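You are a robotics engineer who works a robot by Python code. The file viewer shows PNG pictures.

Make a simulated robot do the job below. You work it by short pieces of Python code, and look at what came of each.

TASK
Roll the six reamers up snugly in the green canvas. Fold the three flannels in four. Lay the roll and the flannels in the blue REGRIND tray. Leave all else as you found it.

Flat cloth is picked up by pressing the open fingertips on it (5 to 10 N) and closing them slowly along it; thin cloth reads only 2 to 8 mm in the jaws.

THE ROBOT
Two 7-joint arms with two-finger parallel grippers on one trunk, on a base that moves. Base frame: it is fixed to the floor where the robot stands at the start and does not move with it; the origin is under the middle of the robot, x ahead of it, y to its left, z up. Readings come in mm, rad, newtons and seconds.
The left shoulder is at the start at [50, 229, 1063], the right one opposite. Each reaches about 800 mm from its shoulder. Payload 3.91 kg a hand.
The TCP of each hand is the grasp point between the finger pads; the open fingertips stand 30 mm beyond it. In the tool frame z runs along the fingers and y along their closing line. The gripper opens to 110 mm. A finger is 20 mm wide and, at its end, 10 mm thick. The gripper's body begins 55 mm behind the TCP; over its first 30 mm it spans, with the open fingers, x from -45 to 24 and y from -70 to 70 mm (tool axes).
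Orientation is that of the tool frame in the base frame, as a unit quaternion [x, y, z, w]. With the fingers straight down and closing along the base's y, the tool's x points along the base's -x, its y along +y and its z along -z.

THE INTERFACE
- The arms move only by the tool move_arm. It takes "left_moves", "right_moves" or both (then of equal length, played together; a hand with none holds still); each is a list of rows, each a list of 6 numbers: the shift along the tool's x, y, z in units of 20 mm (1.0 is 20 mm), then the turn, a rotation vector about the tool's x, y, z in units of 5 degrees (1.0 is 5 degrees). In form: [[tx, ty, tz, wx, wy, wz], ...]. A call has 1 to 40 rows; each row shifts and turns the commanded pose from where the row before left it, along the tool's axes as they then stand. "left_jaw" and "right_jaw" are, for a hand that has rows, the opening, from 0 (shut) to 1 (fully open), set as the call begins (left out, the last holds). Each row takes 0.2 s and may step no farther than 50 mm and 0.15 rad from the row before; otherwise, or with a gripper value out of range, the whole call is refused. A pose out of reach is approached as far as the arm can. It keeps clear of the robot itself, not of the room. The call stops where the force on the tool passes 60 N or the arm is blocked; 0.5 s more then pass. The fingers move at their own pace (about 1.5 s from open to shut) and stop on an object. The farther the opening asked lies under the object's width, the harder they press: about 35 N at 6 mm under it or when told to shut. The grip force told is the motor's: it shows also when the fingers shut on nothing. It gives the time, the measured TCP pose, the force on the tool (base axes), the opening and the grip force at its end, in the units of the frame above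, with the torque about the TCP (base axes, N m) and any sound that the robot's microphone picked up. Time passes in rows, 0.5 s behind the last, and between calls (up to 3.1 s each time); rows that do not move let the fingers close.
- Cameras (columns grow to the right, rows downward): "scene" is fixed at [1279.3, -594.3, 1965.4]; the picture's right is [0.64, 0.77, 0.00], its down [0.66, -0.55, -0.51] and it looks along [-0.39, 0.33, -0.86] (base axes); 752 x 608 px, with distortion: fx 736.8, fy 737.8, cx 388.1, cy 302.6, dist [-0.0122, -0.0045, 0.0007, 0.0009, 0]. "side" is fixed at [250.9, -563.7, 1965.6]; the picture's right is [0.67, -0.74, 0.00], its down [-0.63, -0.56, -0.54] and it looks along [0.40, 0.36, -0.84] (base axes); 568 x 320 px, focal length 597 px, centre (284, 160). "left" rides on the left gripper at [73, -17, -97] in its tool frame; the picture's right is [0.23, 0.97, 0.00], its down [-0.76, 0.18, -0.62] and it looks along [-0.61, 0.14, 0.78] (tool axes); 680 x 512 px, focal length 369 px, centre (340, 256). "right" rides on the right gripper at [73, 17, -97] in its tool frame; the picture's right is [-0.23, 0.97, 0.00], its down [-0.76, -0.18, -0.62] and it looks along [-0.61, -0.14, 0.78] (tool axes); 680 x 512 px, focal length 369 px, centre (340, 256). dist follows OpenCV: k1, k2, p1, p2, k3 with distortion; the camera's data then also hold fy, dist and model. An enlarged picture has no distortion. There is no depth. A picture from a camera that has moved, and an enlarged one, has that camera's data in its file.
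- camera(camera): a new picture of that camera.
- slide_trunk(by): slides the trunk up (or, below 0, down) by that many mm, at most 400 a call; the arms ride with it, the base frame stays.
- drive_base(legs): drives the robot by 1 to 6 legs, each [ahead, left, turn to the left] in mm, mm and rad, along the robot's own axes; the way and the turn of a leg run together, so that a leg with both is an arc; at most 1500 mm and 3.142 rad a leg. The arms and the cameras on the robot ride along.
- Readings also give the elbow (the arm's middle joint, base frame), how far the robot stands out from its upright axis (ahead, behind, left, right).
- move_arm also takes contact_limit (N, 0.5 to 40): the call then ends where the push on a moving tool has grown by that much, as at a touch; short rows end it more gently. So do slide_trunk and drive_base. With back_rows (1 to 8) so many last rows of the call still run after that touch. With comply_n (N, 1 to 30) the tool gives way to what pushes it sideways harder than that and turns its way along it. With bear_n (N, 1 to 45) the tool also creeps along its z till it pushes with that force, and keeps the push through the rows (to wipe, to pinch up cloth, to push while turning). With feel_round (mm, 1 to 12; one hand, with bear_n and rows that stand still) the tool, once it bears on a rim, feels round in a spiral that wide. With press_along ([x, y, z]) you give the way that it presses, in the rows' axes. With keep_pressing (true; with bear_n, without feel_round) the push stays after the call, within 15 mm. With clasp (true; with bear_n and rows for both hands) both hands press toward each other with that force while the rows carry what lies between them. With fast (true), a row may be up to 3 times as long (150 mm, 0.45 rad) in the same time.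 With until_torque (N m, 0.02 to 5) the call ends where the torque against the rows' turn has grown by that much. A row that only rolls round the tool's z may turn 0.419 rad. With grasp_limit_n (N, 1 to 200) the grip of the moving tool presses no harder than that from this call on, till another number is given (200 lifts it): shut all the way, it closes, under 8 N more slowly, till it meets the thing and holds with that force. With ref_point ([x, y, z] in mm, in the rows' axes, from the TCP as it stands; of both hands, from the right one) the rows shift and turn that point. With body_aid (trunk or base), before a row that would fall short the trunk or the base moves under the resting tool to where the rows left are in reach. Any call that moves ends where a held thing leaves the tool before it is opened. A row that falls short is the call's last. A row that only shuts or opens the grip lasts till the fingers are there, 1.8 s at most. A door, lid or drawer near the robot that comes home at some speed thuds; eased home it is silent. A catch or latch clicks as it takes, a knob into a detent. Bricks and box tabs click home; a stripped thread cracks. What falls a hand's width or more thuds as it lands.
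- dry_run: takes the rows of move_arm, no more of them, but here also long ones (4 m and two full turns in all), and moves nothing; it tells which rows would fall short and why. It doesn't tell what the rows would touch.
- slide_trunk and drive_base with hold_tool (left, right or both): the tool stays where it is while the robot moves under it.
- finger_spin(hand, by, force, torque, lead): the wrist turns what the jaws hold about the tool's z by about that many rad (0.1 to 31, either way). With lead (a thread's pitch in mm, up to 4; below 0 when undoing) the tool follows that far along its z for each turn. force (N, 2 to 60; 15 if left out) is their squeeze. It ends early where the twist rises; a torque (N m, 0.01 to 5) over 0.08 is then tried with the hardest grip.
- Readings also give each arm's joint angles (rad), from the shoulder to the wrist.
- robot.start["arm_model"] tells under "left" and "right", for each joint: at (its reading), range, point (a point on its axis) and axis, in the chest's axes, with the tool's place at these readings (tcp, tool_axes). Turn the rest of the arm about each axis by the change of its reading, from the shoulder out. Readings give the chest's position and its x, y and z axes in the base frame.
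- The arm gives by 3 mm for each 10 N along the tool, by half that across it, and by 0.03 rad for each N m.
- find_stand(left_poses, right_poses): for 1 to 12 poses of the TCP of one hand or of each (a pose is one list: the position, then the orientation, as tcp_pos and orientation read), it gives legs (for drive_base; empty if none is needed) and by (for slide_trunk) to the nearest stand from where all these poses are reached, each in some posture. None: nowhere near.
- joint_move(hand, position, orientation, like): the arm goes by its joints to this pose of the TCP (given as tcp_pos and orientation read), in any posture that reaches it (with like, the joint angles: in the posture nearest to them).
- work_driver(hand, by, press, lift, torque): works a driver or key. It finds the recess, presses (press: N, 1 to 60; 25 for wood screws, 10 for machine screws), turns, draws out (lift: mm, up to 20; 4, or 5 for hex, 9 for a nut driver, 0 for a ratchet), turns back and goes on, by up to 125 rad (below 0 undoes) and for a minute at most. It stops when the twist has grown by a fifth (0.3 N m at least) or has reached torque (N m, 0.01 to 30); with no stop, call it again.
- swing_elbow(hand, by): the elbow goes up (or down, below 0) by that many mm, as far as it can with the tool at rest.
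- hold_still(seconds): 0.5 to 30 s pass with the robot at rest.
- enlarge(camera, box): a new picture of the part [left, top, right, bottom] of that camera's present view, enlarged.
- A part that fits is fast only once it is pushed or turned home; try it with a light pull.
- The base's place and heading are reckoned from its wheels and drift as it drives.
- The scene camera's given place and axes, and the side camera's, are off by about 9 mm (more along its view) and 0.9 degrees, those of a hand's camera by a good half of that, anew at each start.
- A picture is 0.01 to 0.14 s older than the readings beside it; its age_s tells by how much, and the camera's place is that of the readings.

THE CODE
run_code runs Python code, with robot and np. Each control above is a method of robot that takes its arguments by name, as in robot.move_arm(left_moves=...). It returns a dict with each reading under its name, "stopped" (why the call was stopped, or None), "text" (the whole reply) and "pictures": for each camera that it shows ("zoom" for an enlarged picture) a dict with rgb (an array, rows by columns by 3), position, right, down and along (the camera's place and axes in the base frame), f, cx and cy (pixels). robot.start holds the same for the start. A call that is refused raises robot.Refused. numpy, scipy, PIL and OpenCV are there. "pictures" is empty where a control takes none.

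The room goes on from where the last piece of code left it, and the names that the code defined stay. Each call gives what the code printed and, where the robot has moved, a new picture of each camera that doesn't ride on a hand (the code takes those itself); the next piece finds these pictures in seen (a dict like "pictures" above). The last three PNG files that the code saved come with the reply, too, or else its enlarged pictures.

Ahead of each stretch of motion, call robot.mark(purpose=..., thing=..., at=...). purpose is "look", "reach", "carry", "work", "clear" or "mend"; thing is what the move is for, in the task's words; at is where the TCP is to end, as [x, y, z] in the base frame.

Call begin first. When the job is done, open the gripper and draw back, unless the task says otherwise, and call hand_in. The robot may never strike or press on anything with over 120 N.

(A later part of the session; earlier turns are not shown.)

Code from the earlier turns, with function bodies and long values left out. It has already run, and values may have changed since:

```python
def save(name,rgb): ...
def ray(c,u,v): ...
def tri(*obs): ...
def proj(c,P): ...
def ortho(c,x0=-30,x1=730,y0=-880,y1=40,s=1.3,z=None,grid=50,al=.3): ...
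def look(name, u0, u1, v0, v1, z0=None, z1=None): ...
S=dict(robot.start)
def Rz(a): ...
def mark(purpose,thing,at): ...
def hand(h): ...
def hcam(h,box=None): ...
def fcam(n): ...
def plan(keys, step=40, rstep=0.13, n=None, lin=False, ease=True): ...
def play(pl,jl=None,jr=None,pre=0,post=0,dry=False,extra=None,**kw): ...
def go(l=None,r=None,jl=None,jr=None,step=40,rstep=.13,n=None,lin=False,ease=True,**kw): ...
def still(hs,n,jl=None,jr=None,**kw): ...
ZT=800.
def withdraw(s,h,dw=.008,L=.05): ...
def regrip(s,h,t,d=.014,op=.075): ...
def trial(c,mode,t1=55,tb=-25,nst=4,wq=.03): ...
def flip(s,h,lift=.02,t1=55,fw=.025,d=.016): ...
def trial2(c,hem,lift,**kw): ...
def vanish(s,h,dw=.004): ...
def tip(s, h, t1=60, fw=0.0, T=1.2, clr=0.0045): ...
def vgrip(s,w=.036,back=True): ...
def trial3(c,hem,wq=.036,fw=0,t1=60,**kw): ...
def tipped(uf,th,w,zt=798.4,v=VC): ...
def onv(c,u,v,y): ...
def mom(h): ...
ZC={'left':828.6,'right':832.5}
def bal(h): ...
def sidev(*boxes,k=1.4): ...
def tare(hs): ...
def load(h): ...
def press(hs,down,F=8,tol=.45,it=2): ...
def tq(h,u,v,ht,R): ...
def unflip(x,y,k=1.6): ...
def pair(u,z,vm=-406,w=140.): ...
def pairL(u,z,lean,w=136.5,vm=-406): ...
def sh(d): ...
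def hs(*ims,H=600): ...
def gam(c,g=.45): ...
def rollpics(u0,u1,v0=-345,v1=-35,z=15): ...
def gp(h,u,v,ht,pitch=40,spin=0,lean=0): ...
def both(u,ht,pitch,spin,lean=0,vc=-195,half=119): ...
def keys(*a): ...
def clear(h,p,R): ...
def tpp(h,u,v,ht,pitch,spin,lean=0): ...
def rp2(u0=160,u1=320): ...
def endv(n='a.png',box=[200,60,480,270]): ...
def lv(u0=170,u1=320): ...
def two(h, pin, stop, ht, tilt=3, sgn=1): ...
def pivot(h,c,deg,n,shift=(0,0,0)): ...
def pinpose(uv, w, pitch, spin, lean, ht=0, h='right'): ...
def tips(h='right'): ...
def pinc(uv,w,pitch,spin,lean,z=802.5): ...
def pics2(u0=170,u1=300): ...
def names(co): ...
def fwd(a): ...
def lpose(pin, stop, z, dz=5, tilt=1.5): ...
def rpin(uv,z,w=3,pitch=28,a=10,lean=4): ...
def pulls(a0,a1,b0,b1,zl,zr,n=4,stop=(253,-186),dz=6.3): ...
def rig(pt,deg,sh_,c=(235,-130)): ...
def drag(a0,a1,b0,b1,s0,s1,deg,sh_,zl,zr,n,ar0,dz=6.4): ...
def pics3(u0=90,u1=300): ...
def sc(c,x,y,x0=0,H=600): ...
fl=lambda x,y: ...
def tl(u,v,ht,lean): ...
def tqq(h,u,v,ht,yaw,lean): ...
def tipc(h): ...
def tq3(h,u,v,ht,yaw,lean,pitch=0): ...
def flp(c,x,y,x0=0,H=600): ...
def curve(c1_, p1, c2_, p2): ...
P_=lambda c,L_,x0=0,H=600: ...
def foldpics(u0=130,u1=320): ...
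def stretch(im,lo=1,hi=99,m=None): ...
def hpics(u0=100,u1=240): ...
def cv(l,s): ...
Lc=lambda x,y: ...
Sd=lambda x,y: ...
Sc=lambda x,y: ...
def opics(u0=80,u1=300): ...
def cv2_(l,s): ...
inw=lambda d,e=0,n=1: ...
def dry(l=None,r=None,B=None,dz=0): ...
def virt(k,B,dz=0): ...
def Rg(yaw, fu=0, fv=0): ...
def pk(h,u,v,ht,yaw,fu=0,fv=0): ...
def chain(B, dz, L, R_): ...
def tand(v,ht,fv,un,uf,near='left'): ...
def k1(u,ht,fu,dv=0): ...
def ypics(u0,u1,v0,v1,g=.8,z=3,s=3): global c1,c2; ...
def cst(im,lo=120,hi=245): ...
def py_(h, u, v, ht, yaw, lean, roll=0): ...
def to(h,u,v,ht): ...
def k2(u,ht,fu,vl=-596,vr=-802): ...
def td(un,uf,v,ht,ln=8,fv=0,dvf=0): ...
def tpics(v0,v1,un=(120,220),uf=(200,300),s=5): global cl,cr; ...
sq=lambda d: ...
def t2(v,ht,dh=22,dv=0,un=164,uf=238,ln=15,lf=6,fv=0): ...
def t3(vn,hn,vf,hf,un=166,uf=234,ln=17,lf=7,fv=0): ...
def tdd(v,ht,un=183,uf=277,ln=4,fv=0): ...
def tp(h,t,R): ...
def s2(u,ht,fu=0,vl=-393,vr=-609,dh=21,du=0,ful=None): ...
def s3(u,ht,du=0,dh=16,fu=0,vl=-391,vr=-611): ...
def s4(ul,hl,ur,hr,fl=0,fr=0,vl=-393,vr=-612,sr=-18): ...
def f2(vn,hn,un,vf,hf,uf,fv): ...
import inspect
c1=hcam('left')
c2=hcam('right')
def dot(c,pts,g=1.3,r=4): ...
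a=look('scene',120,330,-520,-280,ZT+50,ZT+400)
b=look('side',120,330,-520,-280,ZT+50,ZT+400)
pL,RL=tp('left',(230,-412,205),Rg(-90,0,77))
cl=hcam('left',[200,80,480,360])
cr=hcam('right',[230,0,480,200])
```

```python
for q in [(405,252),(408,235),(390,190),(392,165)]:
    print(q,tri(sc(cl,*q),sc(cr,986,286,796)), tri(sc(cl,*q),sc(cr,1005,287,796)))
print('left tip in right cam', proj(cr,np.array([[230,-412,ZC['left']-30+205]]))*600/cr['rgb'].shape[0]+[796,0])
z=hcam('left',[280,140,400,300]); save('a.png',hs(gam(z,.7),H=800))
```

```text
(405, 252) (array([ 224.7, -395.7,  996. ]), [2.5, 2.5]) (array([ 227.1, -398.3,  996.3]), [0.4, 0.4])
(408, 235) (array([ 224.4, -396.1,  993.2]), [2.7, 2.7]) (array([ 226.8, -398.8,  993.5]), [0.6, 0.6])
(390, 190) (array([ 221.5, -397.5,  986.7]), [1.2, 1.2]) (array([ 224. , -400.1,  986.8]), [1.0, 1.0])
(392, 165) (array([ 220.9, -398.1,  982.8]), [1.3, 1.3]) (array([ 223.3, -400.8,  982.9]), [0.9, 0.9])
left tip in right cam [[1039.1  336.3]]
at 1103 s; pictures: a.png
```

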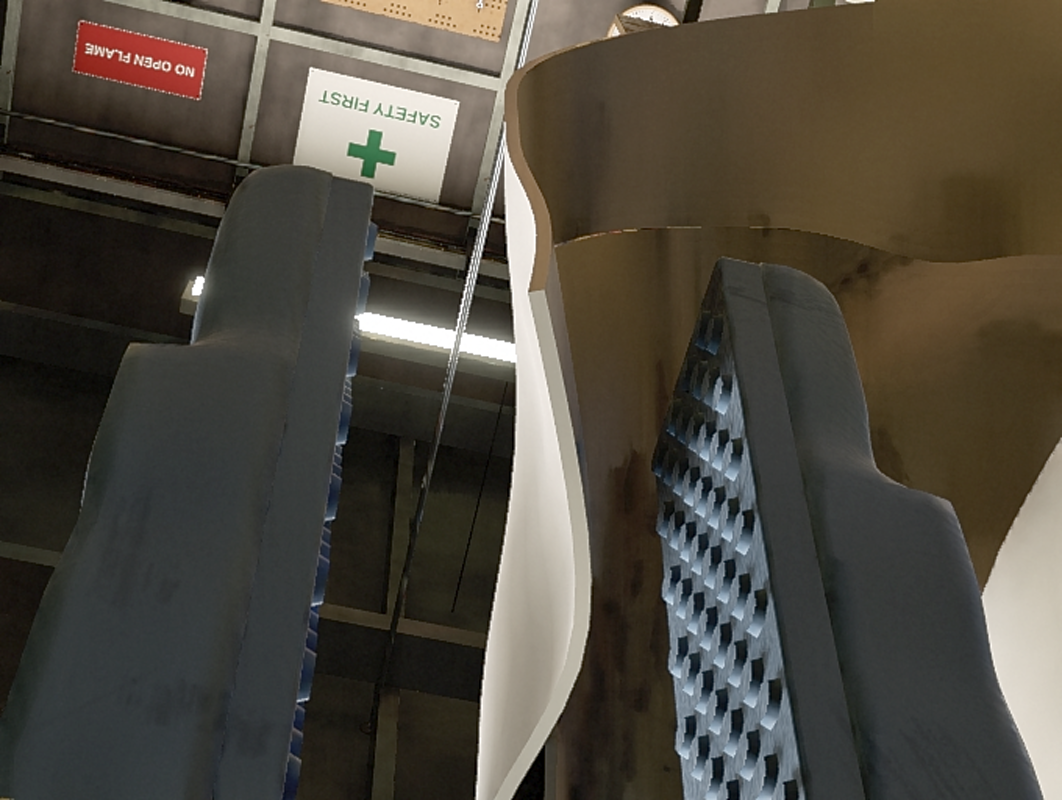

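```python
r=still(['left'],3,jl=0)
print(S['left_gripper_width'],S['right_gripper_width'])
cl=hcam('left',[200,80,480,360]); cr=hcam('right',[230,0,480,200])
save('b.png',hs(gam(cl,1.0),gam(cr,1.3),H=600))
```

```text
left [ 230.  -382.7 1010.4] z [-0.0, -0.97, -0.22] F [ 0.3 -0.1  0.7] w 1.8 g 34.8
t 1103.8 ["left joints allow a turn about the tool's z of: [2.443, -4.189]", 'stops so far: 1']
1.8 2.4
at 1104 s; pictures: scene, side, b.png
```

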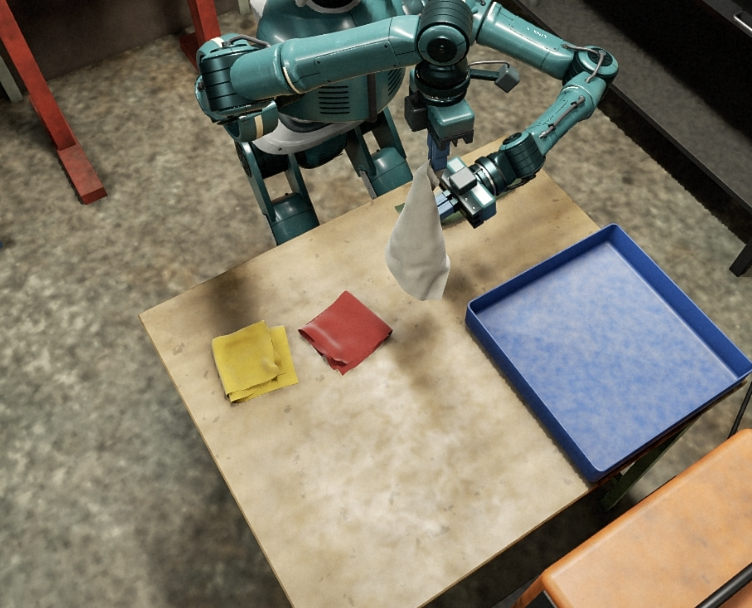

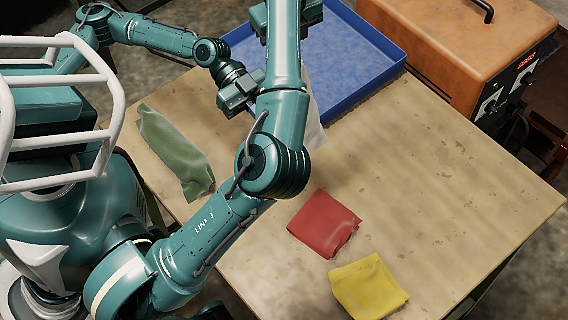

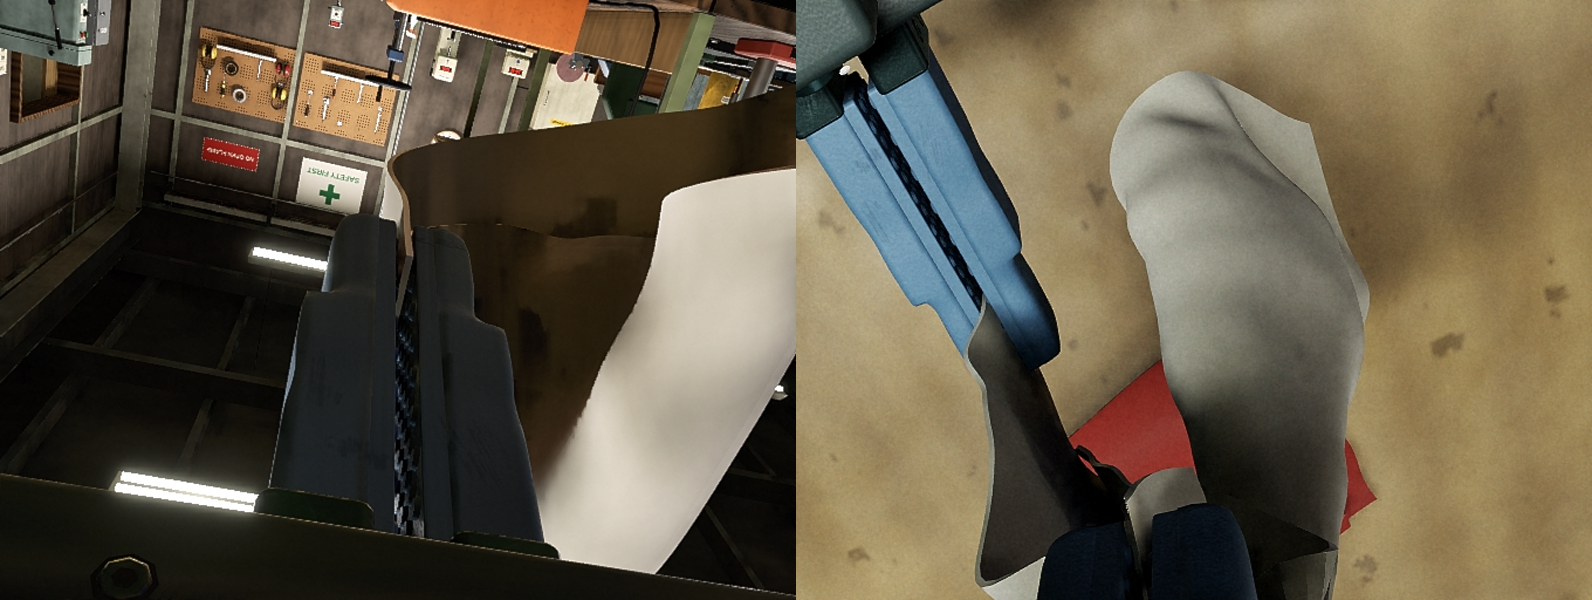

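```python
def RrW(yaw,lean,roll=0): return Rz(np.radians(yaw))@Rg(0,lean,roll)
print(hand('right')[1].round(2)); print(RrW(-102,0).round(2)); print(RrW(-186,28).round(2))
Kl=[];Kr=[]
for s,th in((.25,20),(.5,43),(.75,66),(1,88)):
    pr=np.array([262+23*s,-403,385-90*s]); d=np.array([-32+12*s,0,0]);rad=np.sqrt(182**2-d[0]**2)
    pl_=pr+d+rad*np.array([0,np.sin(np.radians(th)),-np.cos(np.radians(th))])
    Kr.append(tp('right',pr,RrW(-102-82*s,25*s)));Kl.append(tp('left',pl_,Rg(-90,0,77-80*s)))
    print(pr.round(),pl_.round())
o=go(l=Kl,r=Kr,step=25,dry=True)
```

```text
[[ 0.2  1.   0.1]
 [ 1.  -0.2  0. ]
 [ 0.   0.1 -1. ]]
[[ 0.2  1.   0. ]
 [ 1.  -0.2  0. ]
 [ 0.   0.  -1. ]]
[[ 0.9 -0.1  0.5]
 [-0.1 -1.  -0.1]
 [ 0.5  0.  -0.9]]
[ 268. -403.  362.] [ 239. -342.  194.]
[ 274. -403.  340.] [ 248. -280.  208.]
[ 279. -403.  318.] [ 256. -238.  244.]
[ 285 -403  295] [ 265. -222.  289.]
14 rows: every row is in reach
at 1104 s; pictures: scene, side
```

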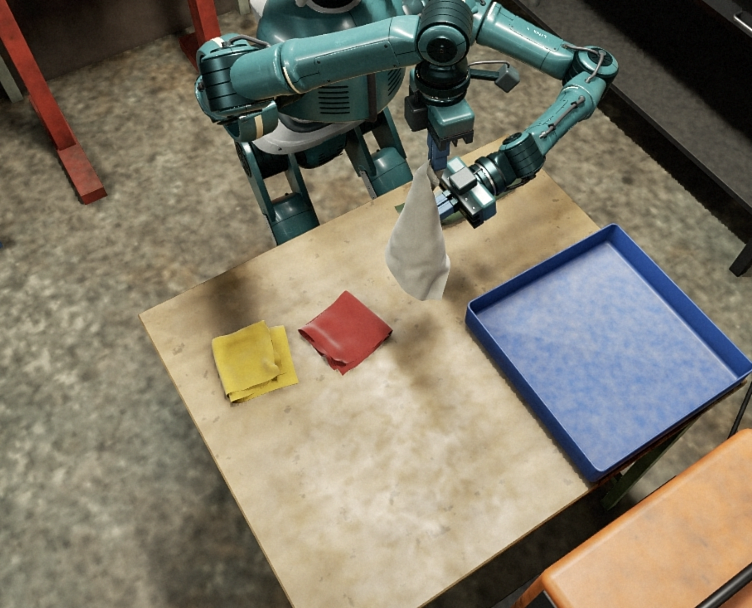

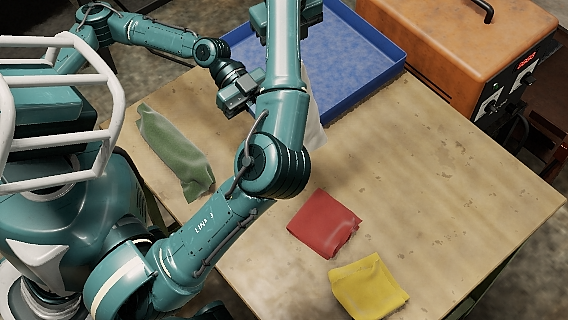

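```python
Kl=[];Kr=[]
for s,th,hr in((.25,20,372),(.5,43,352),(.75,66,326),(1,88,290)):
    pr=np.array([262+23*s,-403,hr]); d=np.array([-32+12*s,0,0]);rad=np.sqrt(182**2-d[0]**2)
    pl_=pr+d+rad*np.array([0,np.sin(np.radians(th)),-np.cos(np.radians(th))])
    Kr.append(tp('right',pr,RrW(-102-82*s,25*s)));Kl.append(tp('left',pl_,Rg(-90,0,77-80*s)))
mark('work','white flannel',Kl[-1][0])
r=go(l=Kl,r=Kr,step=22,rstep=.1,post=2)
print(tipc('left'),tipc('right'))
c1=look('scene',200,330,-470,-190,ZT+30,ZT+310); c2=look('side',200,330,-470,-190,ZT+30,ZT+310)
save('a.png',hs(gam(c1,1.3),gam(c2,1.3),H=700))
cl=hcam('left');cr=hcam('right');save('b.png',hs(gam(cl,1.3),gam(cr,1.3),H=700))
```

```text
left [ 265.3 -223.1 1111.9] z [0.0, 0.05, -1.0] F [0.2 0.4 0.4] w 1.8 g 34.9
right [ 272.6 -402.4 1119.7] z [0.42, -0.03, -0.9] F [ 0.  -0.2  0.4] w 2.4 g 35.2
t 1108.0 ["left joints allow a turn about the tool's z of: [2.443, -4.014]", "right joints allow a turn about the tool's z of: [2.094, -4.189]", 'stops so far: 1']
[ 265.4 -221.8  283.3] [ 285.3 -403.4  290.1]
at 1110 s; pictures: scene, side, b.png
```

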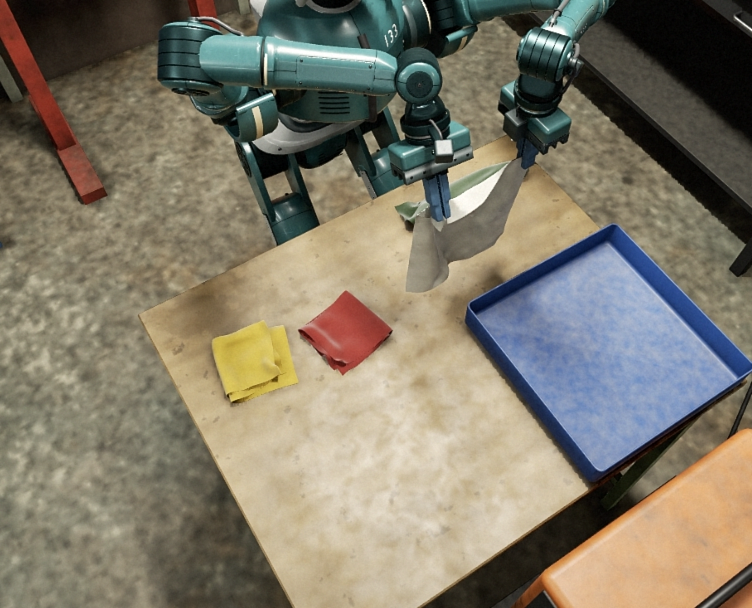

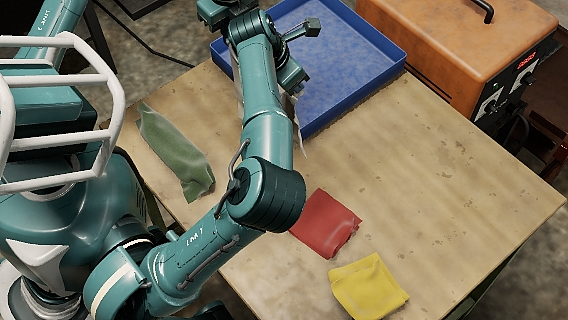

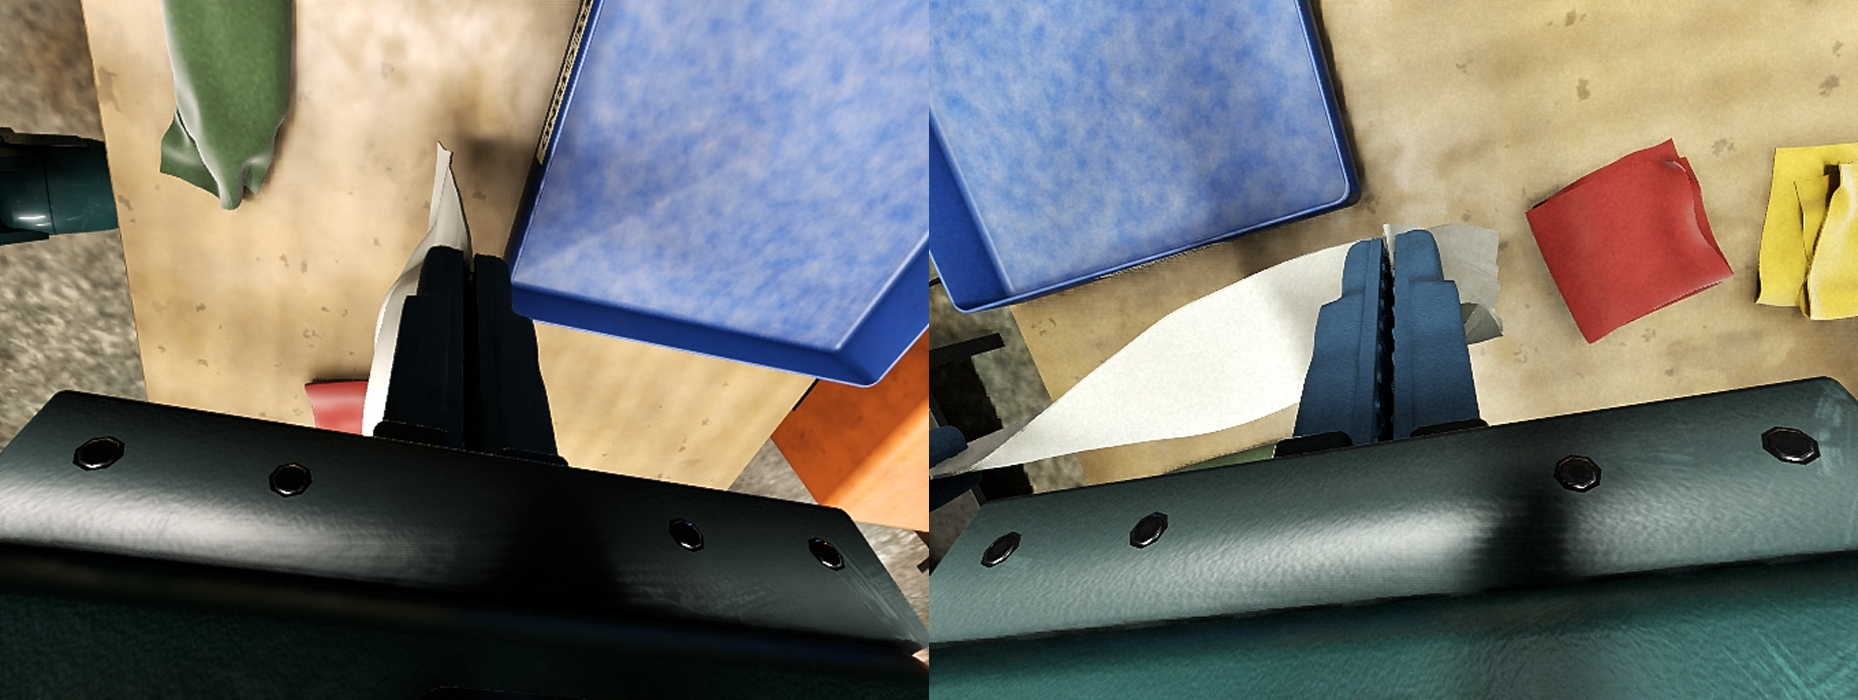

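```python
c1=look('scene',200,330,-470,-190,ZT+30,ZT+310); c2=look('side',200,330,-470,-190,ZT+30,ZT+310)
save('a.png',hs(gam(c1,1.1),gam(c2,1.1),H=700))
zl=hcam('left',[240,60,420,330]);zr=hcam('right',[260,120,460,300]);save('b.png',hs(gam(zl,1.3),gam(zr,1.3),H=700))
print(c1['rgb'].shape,c2['rgb'].shape,zl['rgb'].shape,zr['rgb'].shape)
```

```text
(605, 752, 3) (320, 568, 3) (512, 680, 3) (512, 680, 3)
at 1111 s; pictures: b.png
```

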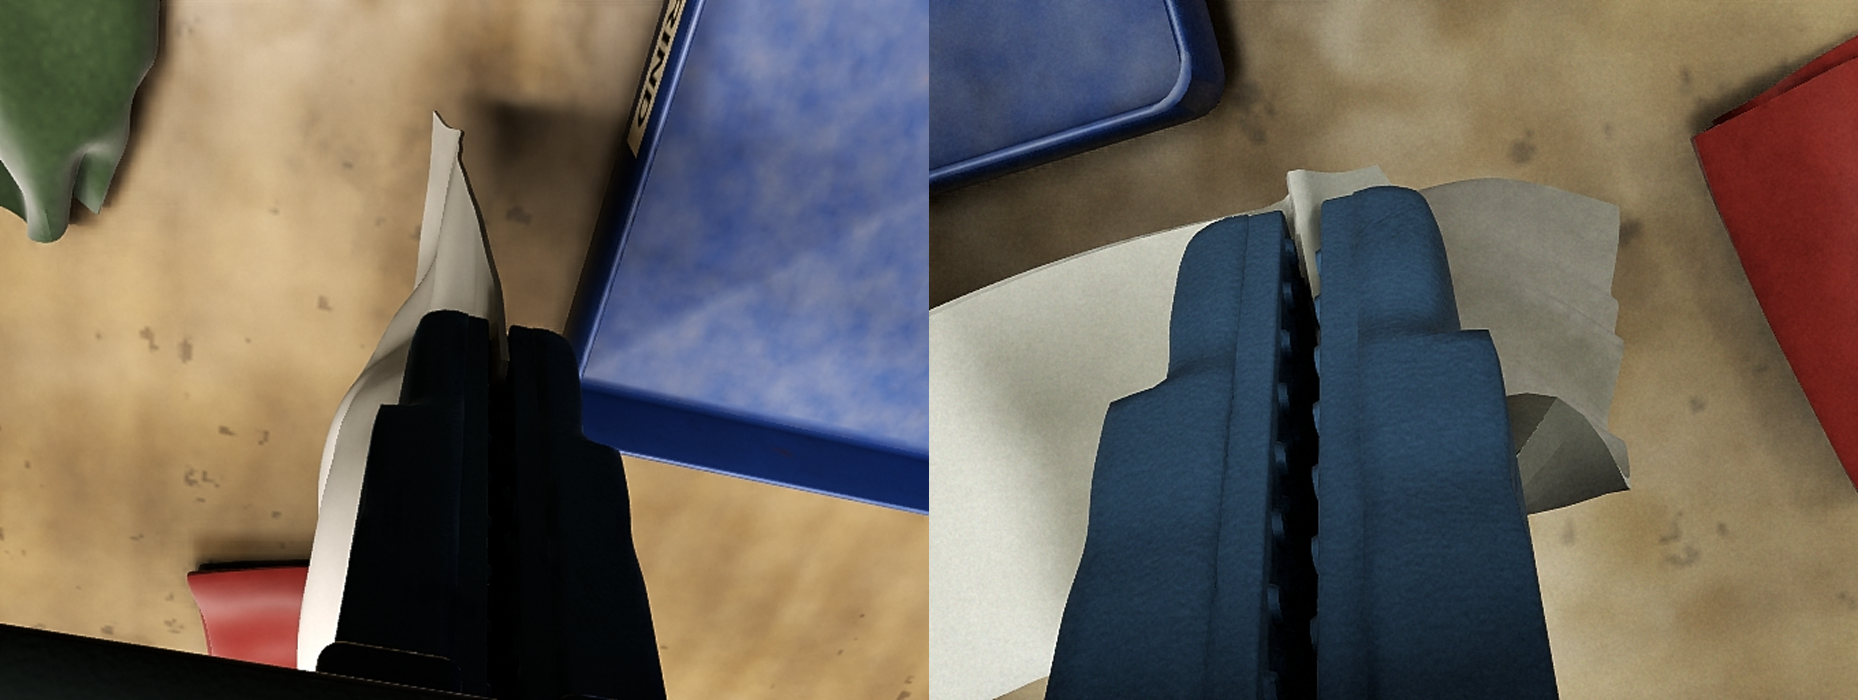

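```python
save('a.png',hs(gam(c1,1.1),gam(c2,1.1),H=600))
```

```text
at 1111 s; pictures: a.png
```

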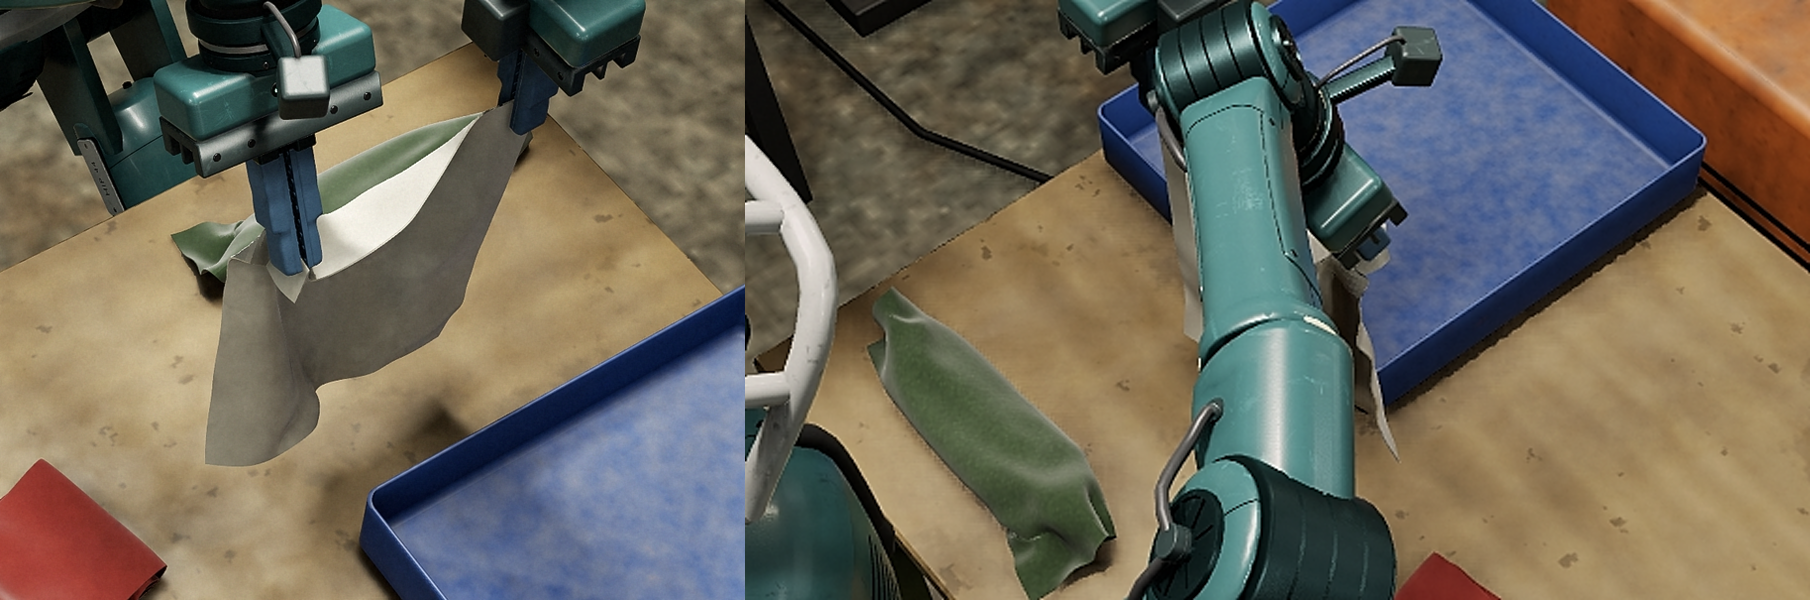

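```python
print('D',tri(sc(c1,205,463),sc(c2,1398,462,745),sc(zr,1619,206,929,700)))
for a in((437,335),(463,303)):
  for b in((435,112),(462,132)): print('C',a,b,tri(sc(c1,*a),sc(zl,*b,0,700)))
print('A',tri(sc(c1,295,303),sc(zr,1378,166,929,700)))
print('kink',tri(sc(c1,229,260),sc(zr,1630,488,929,700)))
z=look('scene',230,300,-460,-220,ZT+50,ZT+290);save('a.png',hs(gam(z,.9),H=900))
```

```text
D (array([ 275.2, -447.5,  907.8]), [1.3, 1.5, 1.8])
C (437, 335) (435, 112) (array([ 251.4, -238.5,  864.7]), [0.7, 0.7])
C (437, 335) (462, 132) (array([ 259. , -242.2,  874.3]), [2.3, 2.3])
C (463, 303) (435, 112) (array([ 253.9, -228. ,  899.1]), [4.2, 4.2])
C (463, 303) (462, 132) (array([ 260.7, -231.5,  907.3]), [1.5, 1.5])
A (array([ 295.9, -407.5, 1070.6]), [2.5, 2.5])
kink (array([ 256.2, -426.3, 1081.2]), [2.4, 2.4])
at 1111 s; pictures: a.png
```

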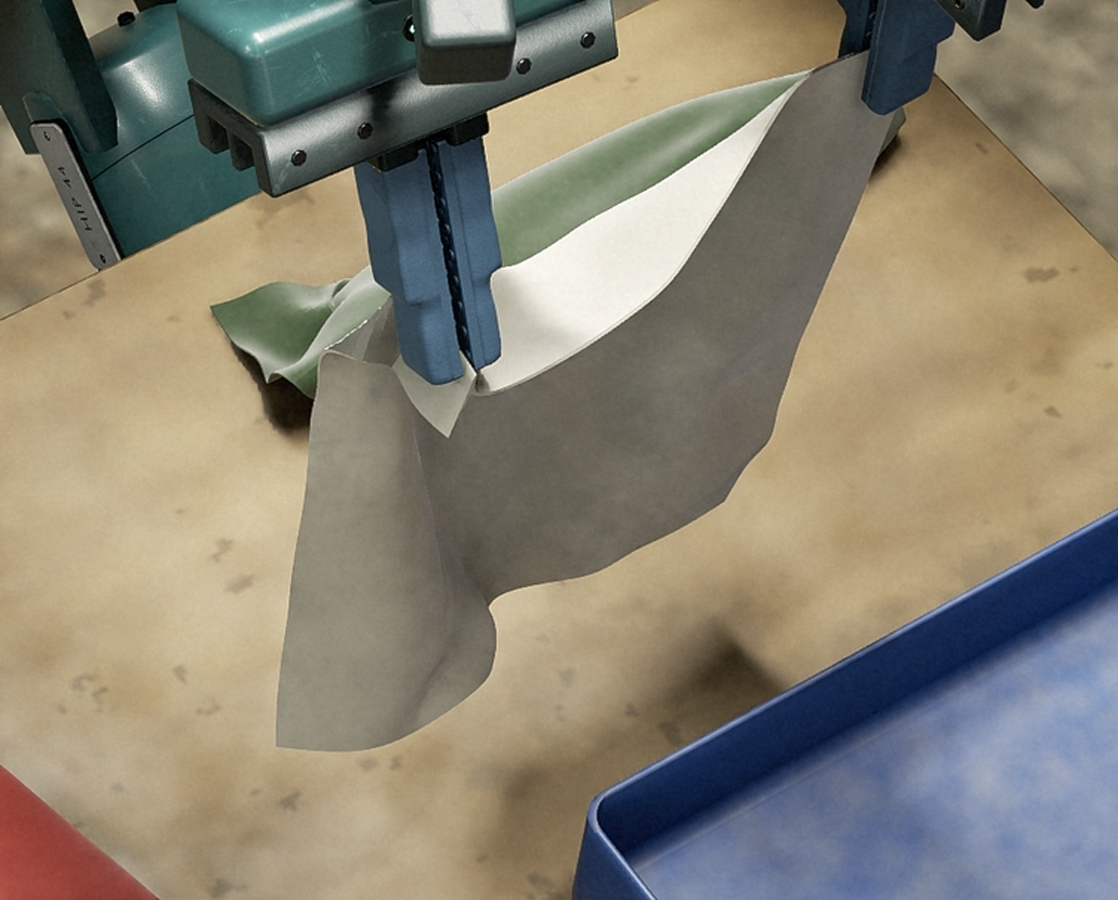

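```python
def atz(c,x,y,zz):
    o_,d_=ray(c,x,y);return o_+d_*(zz-o_[2])/d_[2]
E=[(277,746),(360,750),(430,728),(490,675),(496,640),(488,610),(500,594),(600,570),(660,538),(724,500)]
H_=[108,100,92,85,82,80,78,73,69,65]
P_=np.array([atz(*sc(z,x,y,0,900),ZT+h) for (x,y),h in zip(E,H_)]);print(P_.round(),np.linalg.norm(np.diff(P_,axis=0),axis=1).sum())
def w2(ul,hl,ur,hr,lean=25,fl=0,vl=-216,vr=-402,yaw=-182): return tp('left',(ul,vl,hl),Rg(-90,fl,-3)),tp('right',(ur,vr,hr),RrW(yaw,lean))
for ln in (25,10,0):
    K=[w2(320,224,325,190,35),w2(285,195,295,158,35),w2(215,146,232,110,30),w2(150,108,175,74,ln),w2(125,96,155,62,ln),w2(160,90,190,66,ln),w2(203,84,225,64,20),w2(240,56,255,42,28),w2(255,24,270,16,28)]
    o=go(l=[k[0] for k in K],r=[k[1] for k in K],step=25,dry=True)
```

```text
[[ 277. -447.  908.]
 [ 289. -421.  900.]
 [ 290. -393.  892.]
 [ 280. -361.  885.]
 [ 268. -349.  882.]
 [ 255. -344.  880.]
 [ 251. -335.  878.]
 [ 258. -297.  873.]
 [ 256. -269.  869.]
 [ 253. -238.  865.]] 233.4982673284859
24 rows: every row is in reach
24 rows: every row is in reach
26 rows: every row is in reach
at 1111 s; pictures: scene, side
```

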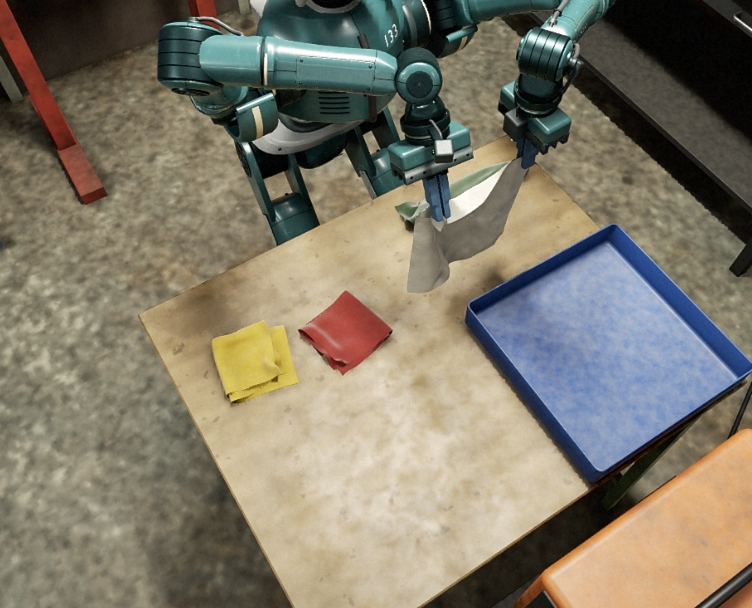

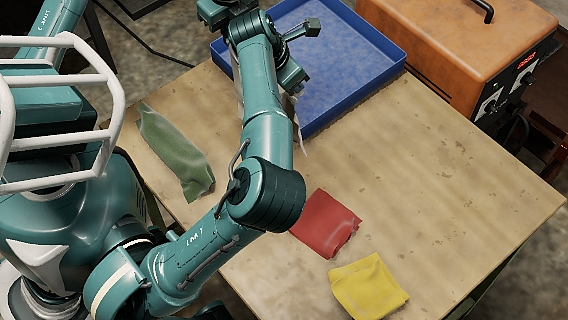

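```python
K=[w2(310,236,316,206,40,vl=-215,vr=-401)]
mark('work','white flannel',K[-1][0][0])
r=go(l=[k[0] for k in K],r=[k[1] for k in K],step=15,rstep=.06,post=2)
print(tipc('left'),tipc('right'))
c1=look('scene',250,330,-460,-210,ZT+0,ZT+240); c2=look('side',250,330,-460,-210,ZT,ZT+240)
save('a.png',hs(gam(c1,1.0),gam(c2,1.0),H=600))
zl=hcam('left',[240,60,420,330]);zr=hcam('right',[260,120,460,300]);save('b.png',hs(gam(zl,1.3),gam(zr,1.3),H=700))
```

```text
left [ 309.8 -217.  1064.9] z [0.0, 0.06, -1.0] F [0.5 0.2 0.5] w 1.8 g 34.7
right [ 295.9 -399.4 1031.9] z [0.64, -0.02, -0.77] F [-0.2  0.3  0.7] w 2.4 g 35.4
t 1113.5 ["left joints allow a turn about the tool's z of: [2.269, -4.014]", "right joints allow a turn about the tool's z of: [1.396, -4.538]", 'stops so far: 1']
[ 309.8 -215.2  236.4] [ 315.  -399.9  206.3]
at 1115 s; pictures: scene, side, a.png, b.png
```

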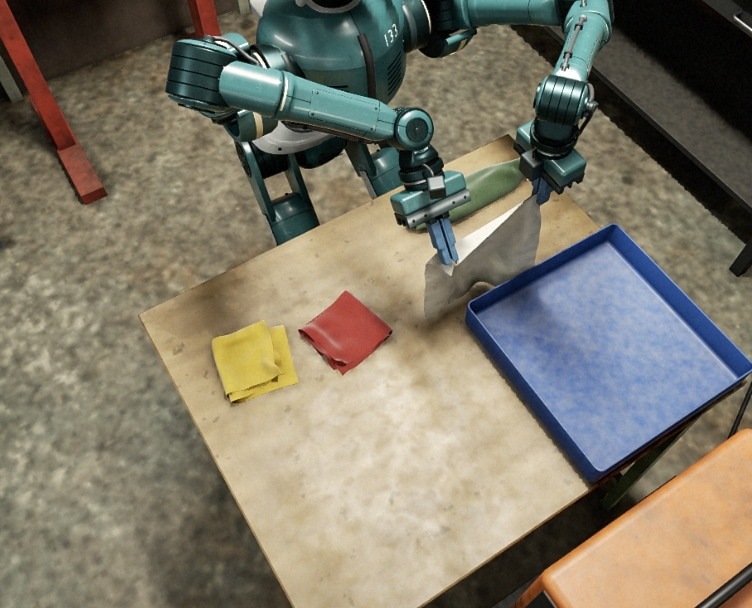

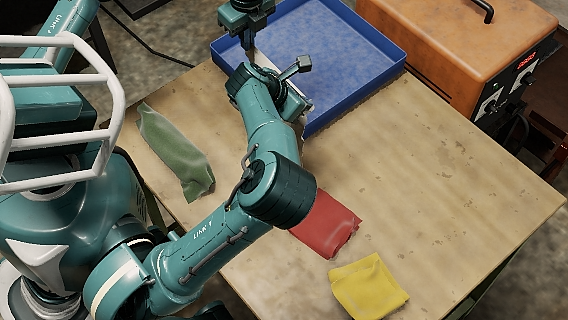

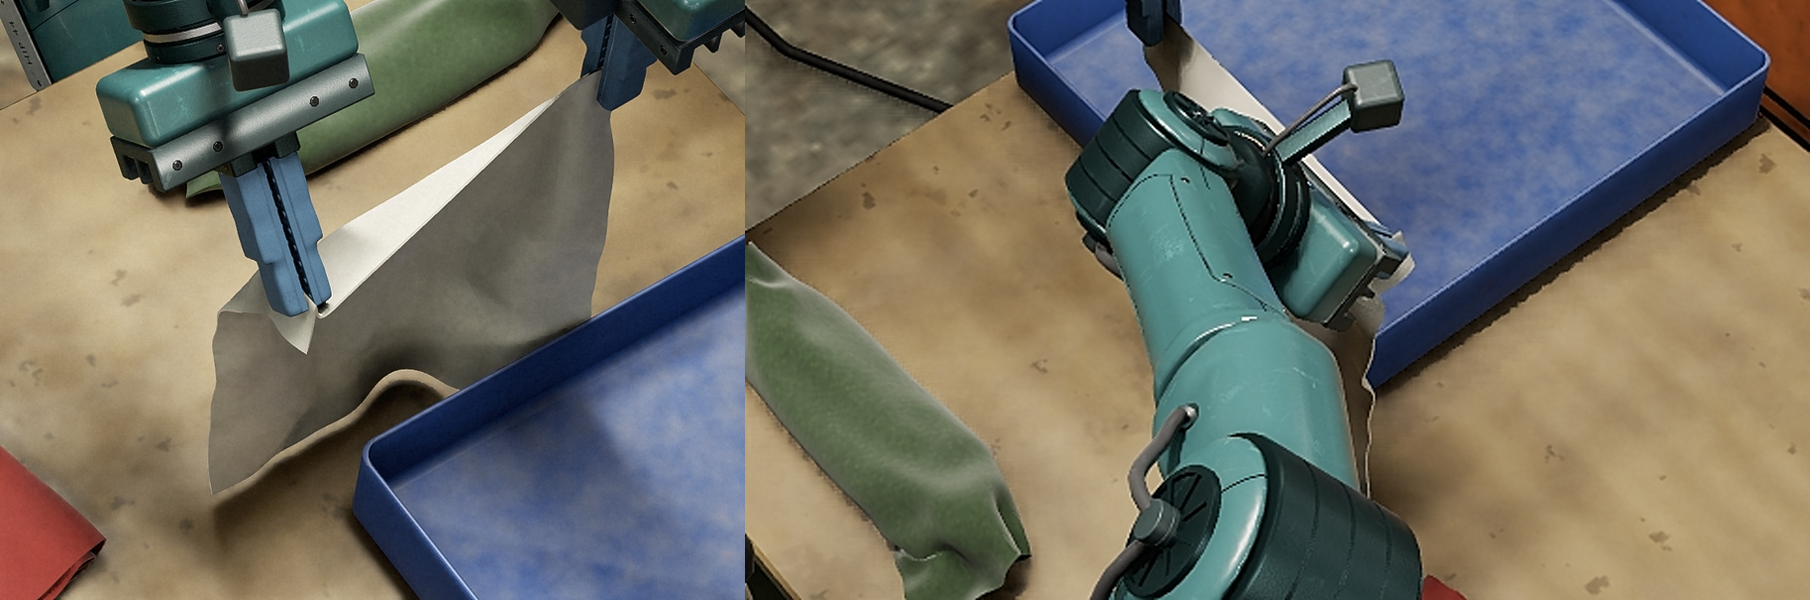

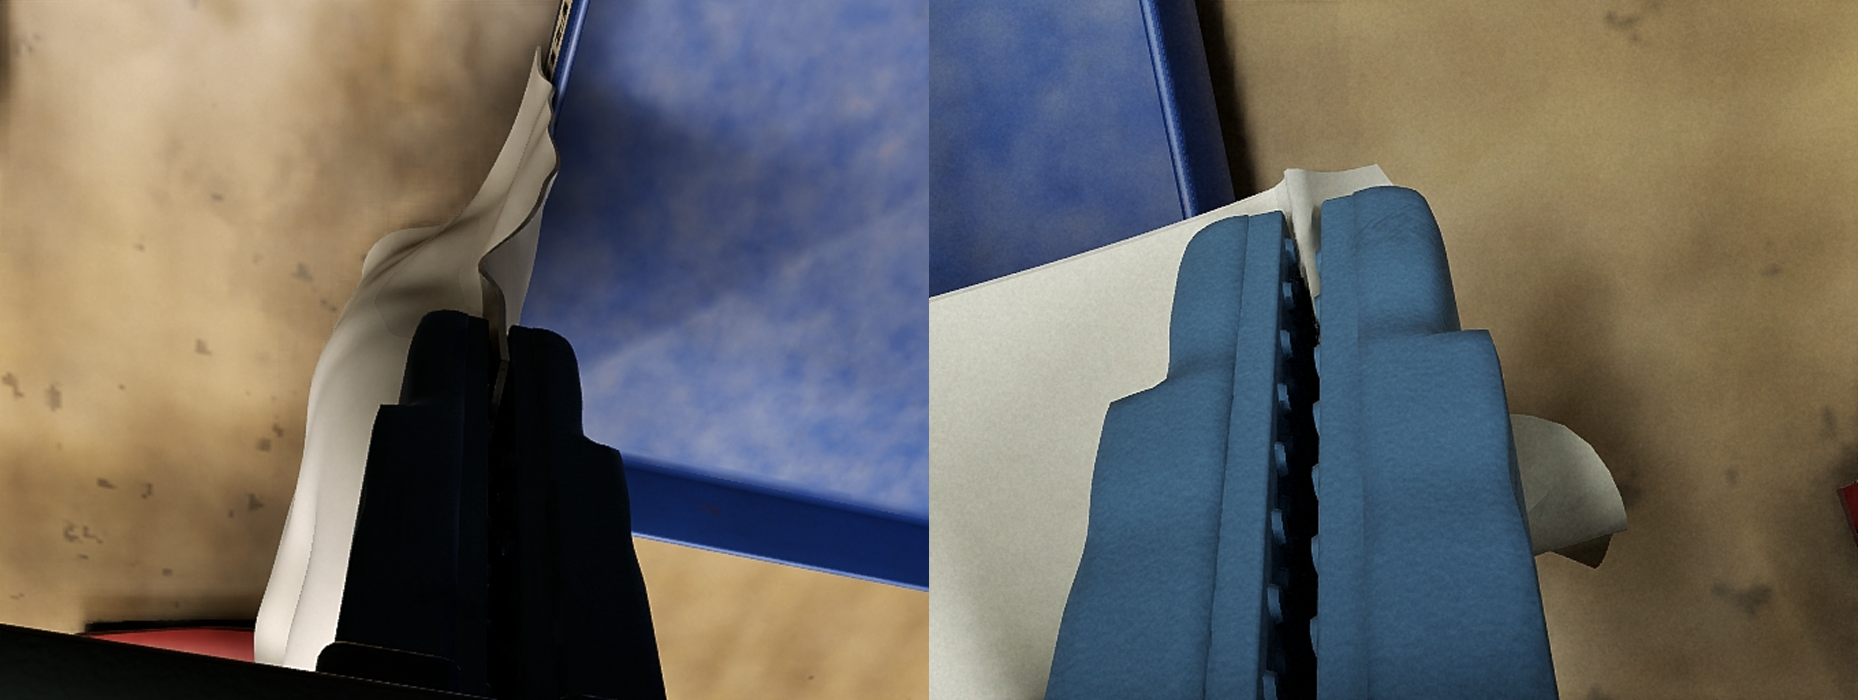

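```python
print('D',tri(sc(c1,213,494),sc(zr,1595,567,929,700)))
for h in (10,18,26): print('C',atz(*sc(zl,539,46,0,700),ZT+h).round())
for q in [(260,468),(310,432),(360,402),(400,369),(435,375),(457,389)]: print(atz(*sc(c1,*q),ZT+17).round())
print('kink',tri(sc(c1,218,313),sc(zr,1626,530,929,700)))
```

```text
D (array([ 282. , -419.3,  808.4]), [8.1, 8.1])
C [ 326. -202.  810.]
C [ 325. -201.  818.]
C [ 324. -200.  826.]
[ 292. -387.  817.]
[ 287. -351.  817.]
[ 286. -317.  817.]
[ 280. -286.  817.]
[ 294. -273.  817.]
[ 307. -268.  817.]
kink (array([ 286.1, -422.7,  984.4]), [2.1, 2.1])
at 1115 s; pictures: none, as the robot has not moved
```

```python
k_=dict(vl=-216,vr=-400)
K=[w2(312,222,336,201,42,**k_),w2(286,195,312,174,42,**k_),w2(220,146,248,124,40,**k_),w2(160,110,190,87,36,**k_),w2(137,98,168,75,33,**k_)]
o=go(l=[k[0] for k in K],r=[k[1] for k in K],step=[14,16,22,22,18],dry=True)
if 'every row' in o['text']:
    mark('work','white flannel',K[-1][0][0])
    r=go(l=[k[0] for k in K],r=[k[1] for k in K],step=[14,16,22,22,18],rstep=.06)
    print(tipc('left'),tipc('right'))
    ypics(130,330,-470,-180,g=1.1,s=3)
```

```text
15 rows: every row is in reach
left [ 136.5 -218.2  927. ] z [-0.0, 0.05, -1.0] F [ 0.6 -0.7  0.3] w 1.8 g 35.2
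right [ 152.1 -399.1  902.4] z [0.55, -0.02, -0.84] F [-0.4  0.9  0.6] w 2.4 g 35.1
t 1118.2 ["left joints allow a turn about the tool's z of: [2.967, -3.491]", "right joints allow a turn about the tool's z of: [0.873, -3.491]", 'stops so far: 1']
[ 136.4 -216.7   98.4] [ 168.5 -399.7   74.8]
at 1118 s; pictures: scene, side, a.png, b.png, c.png
```

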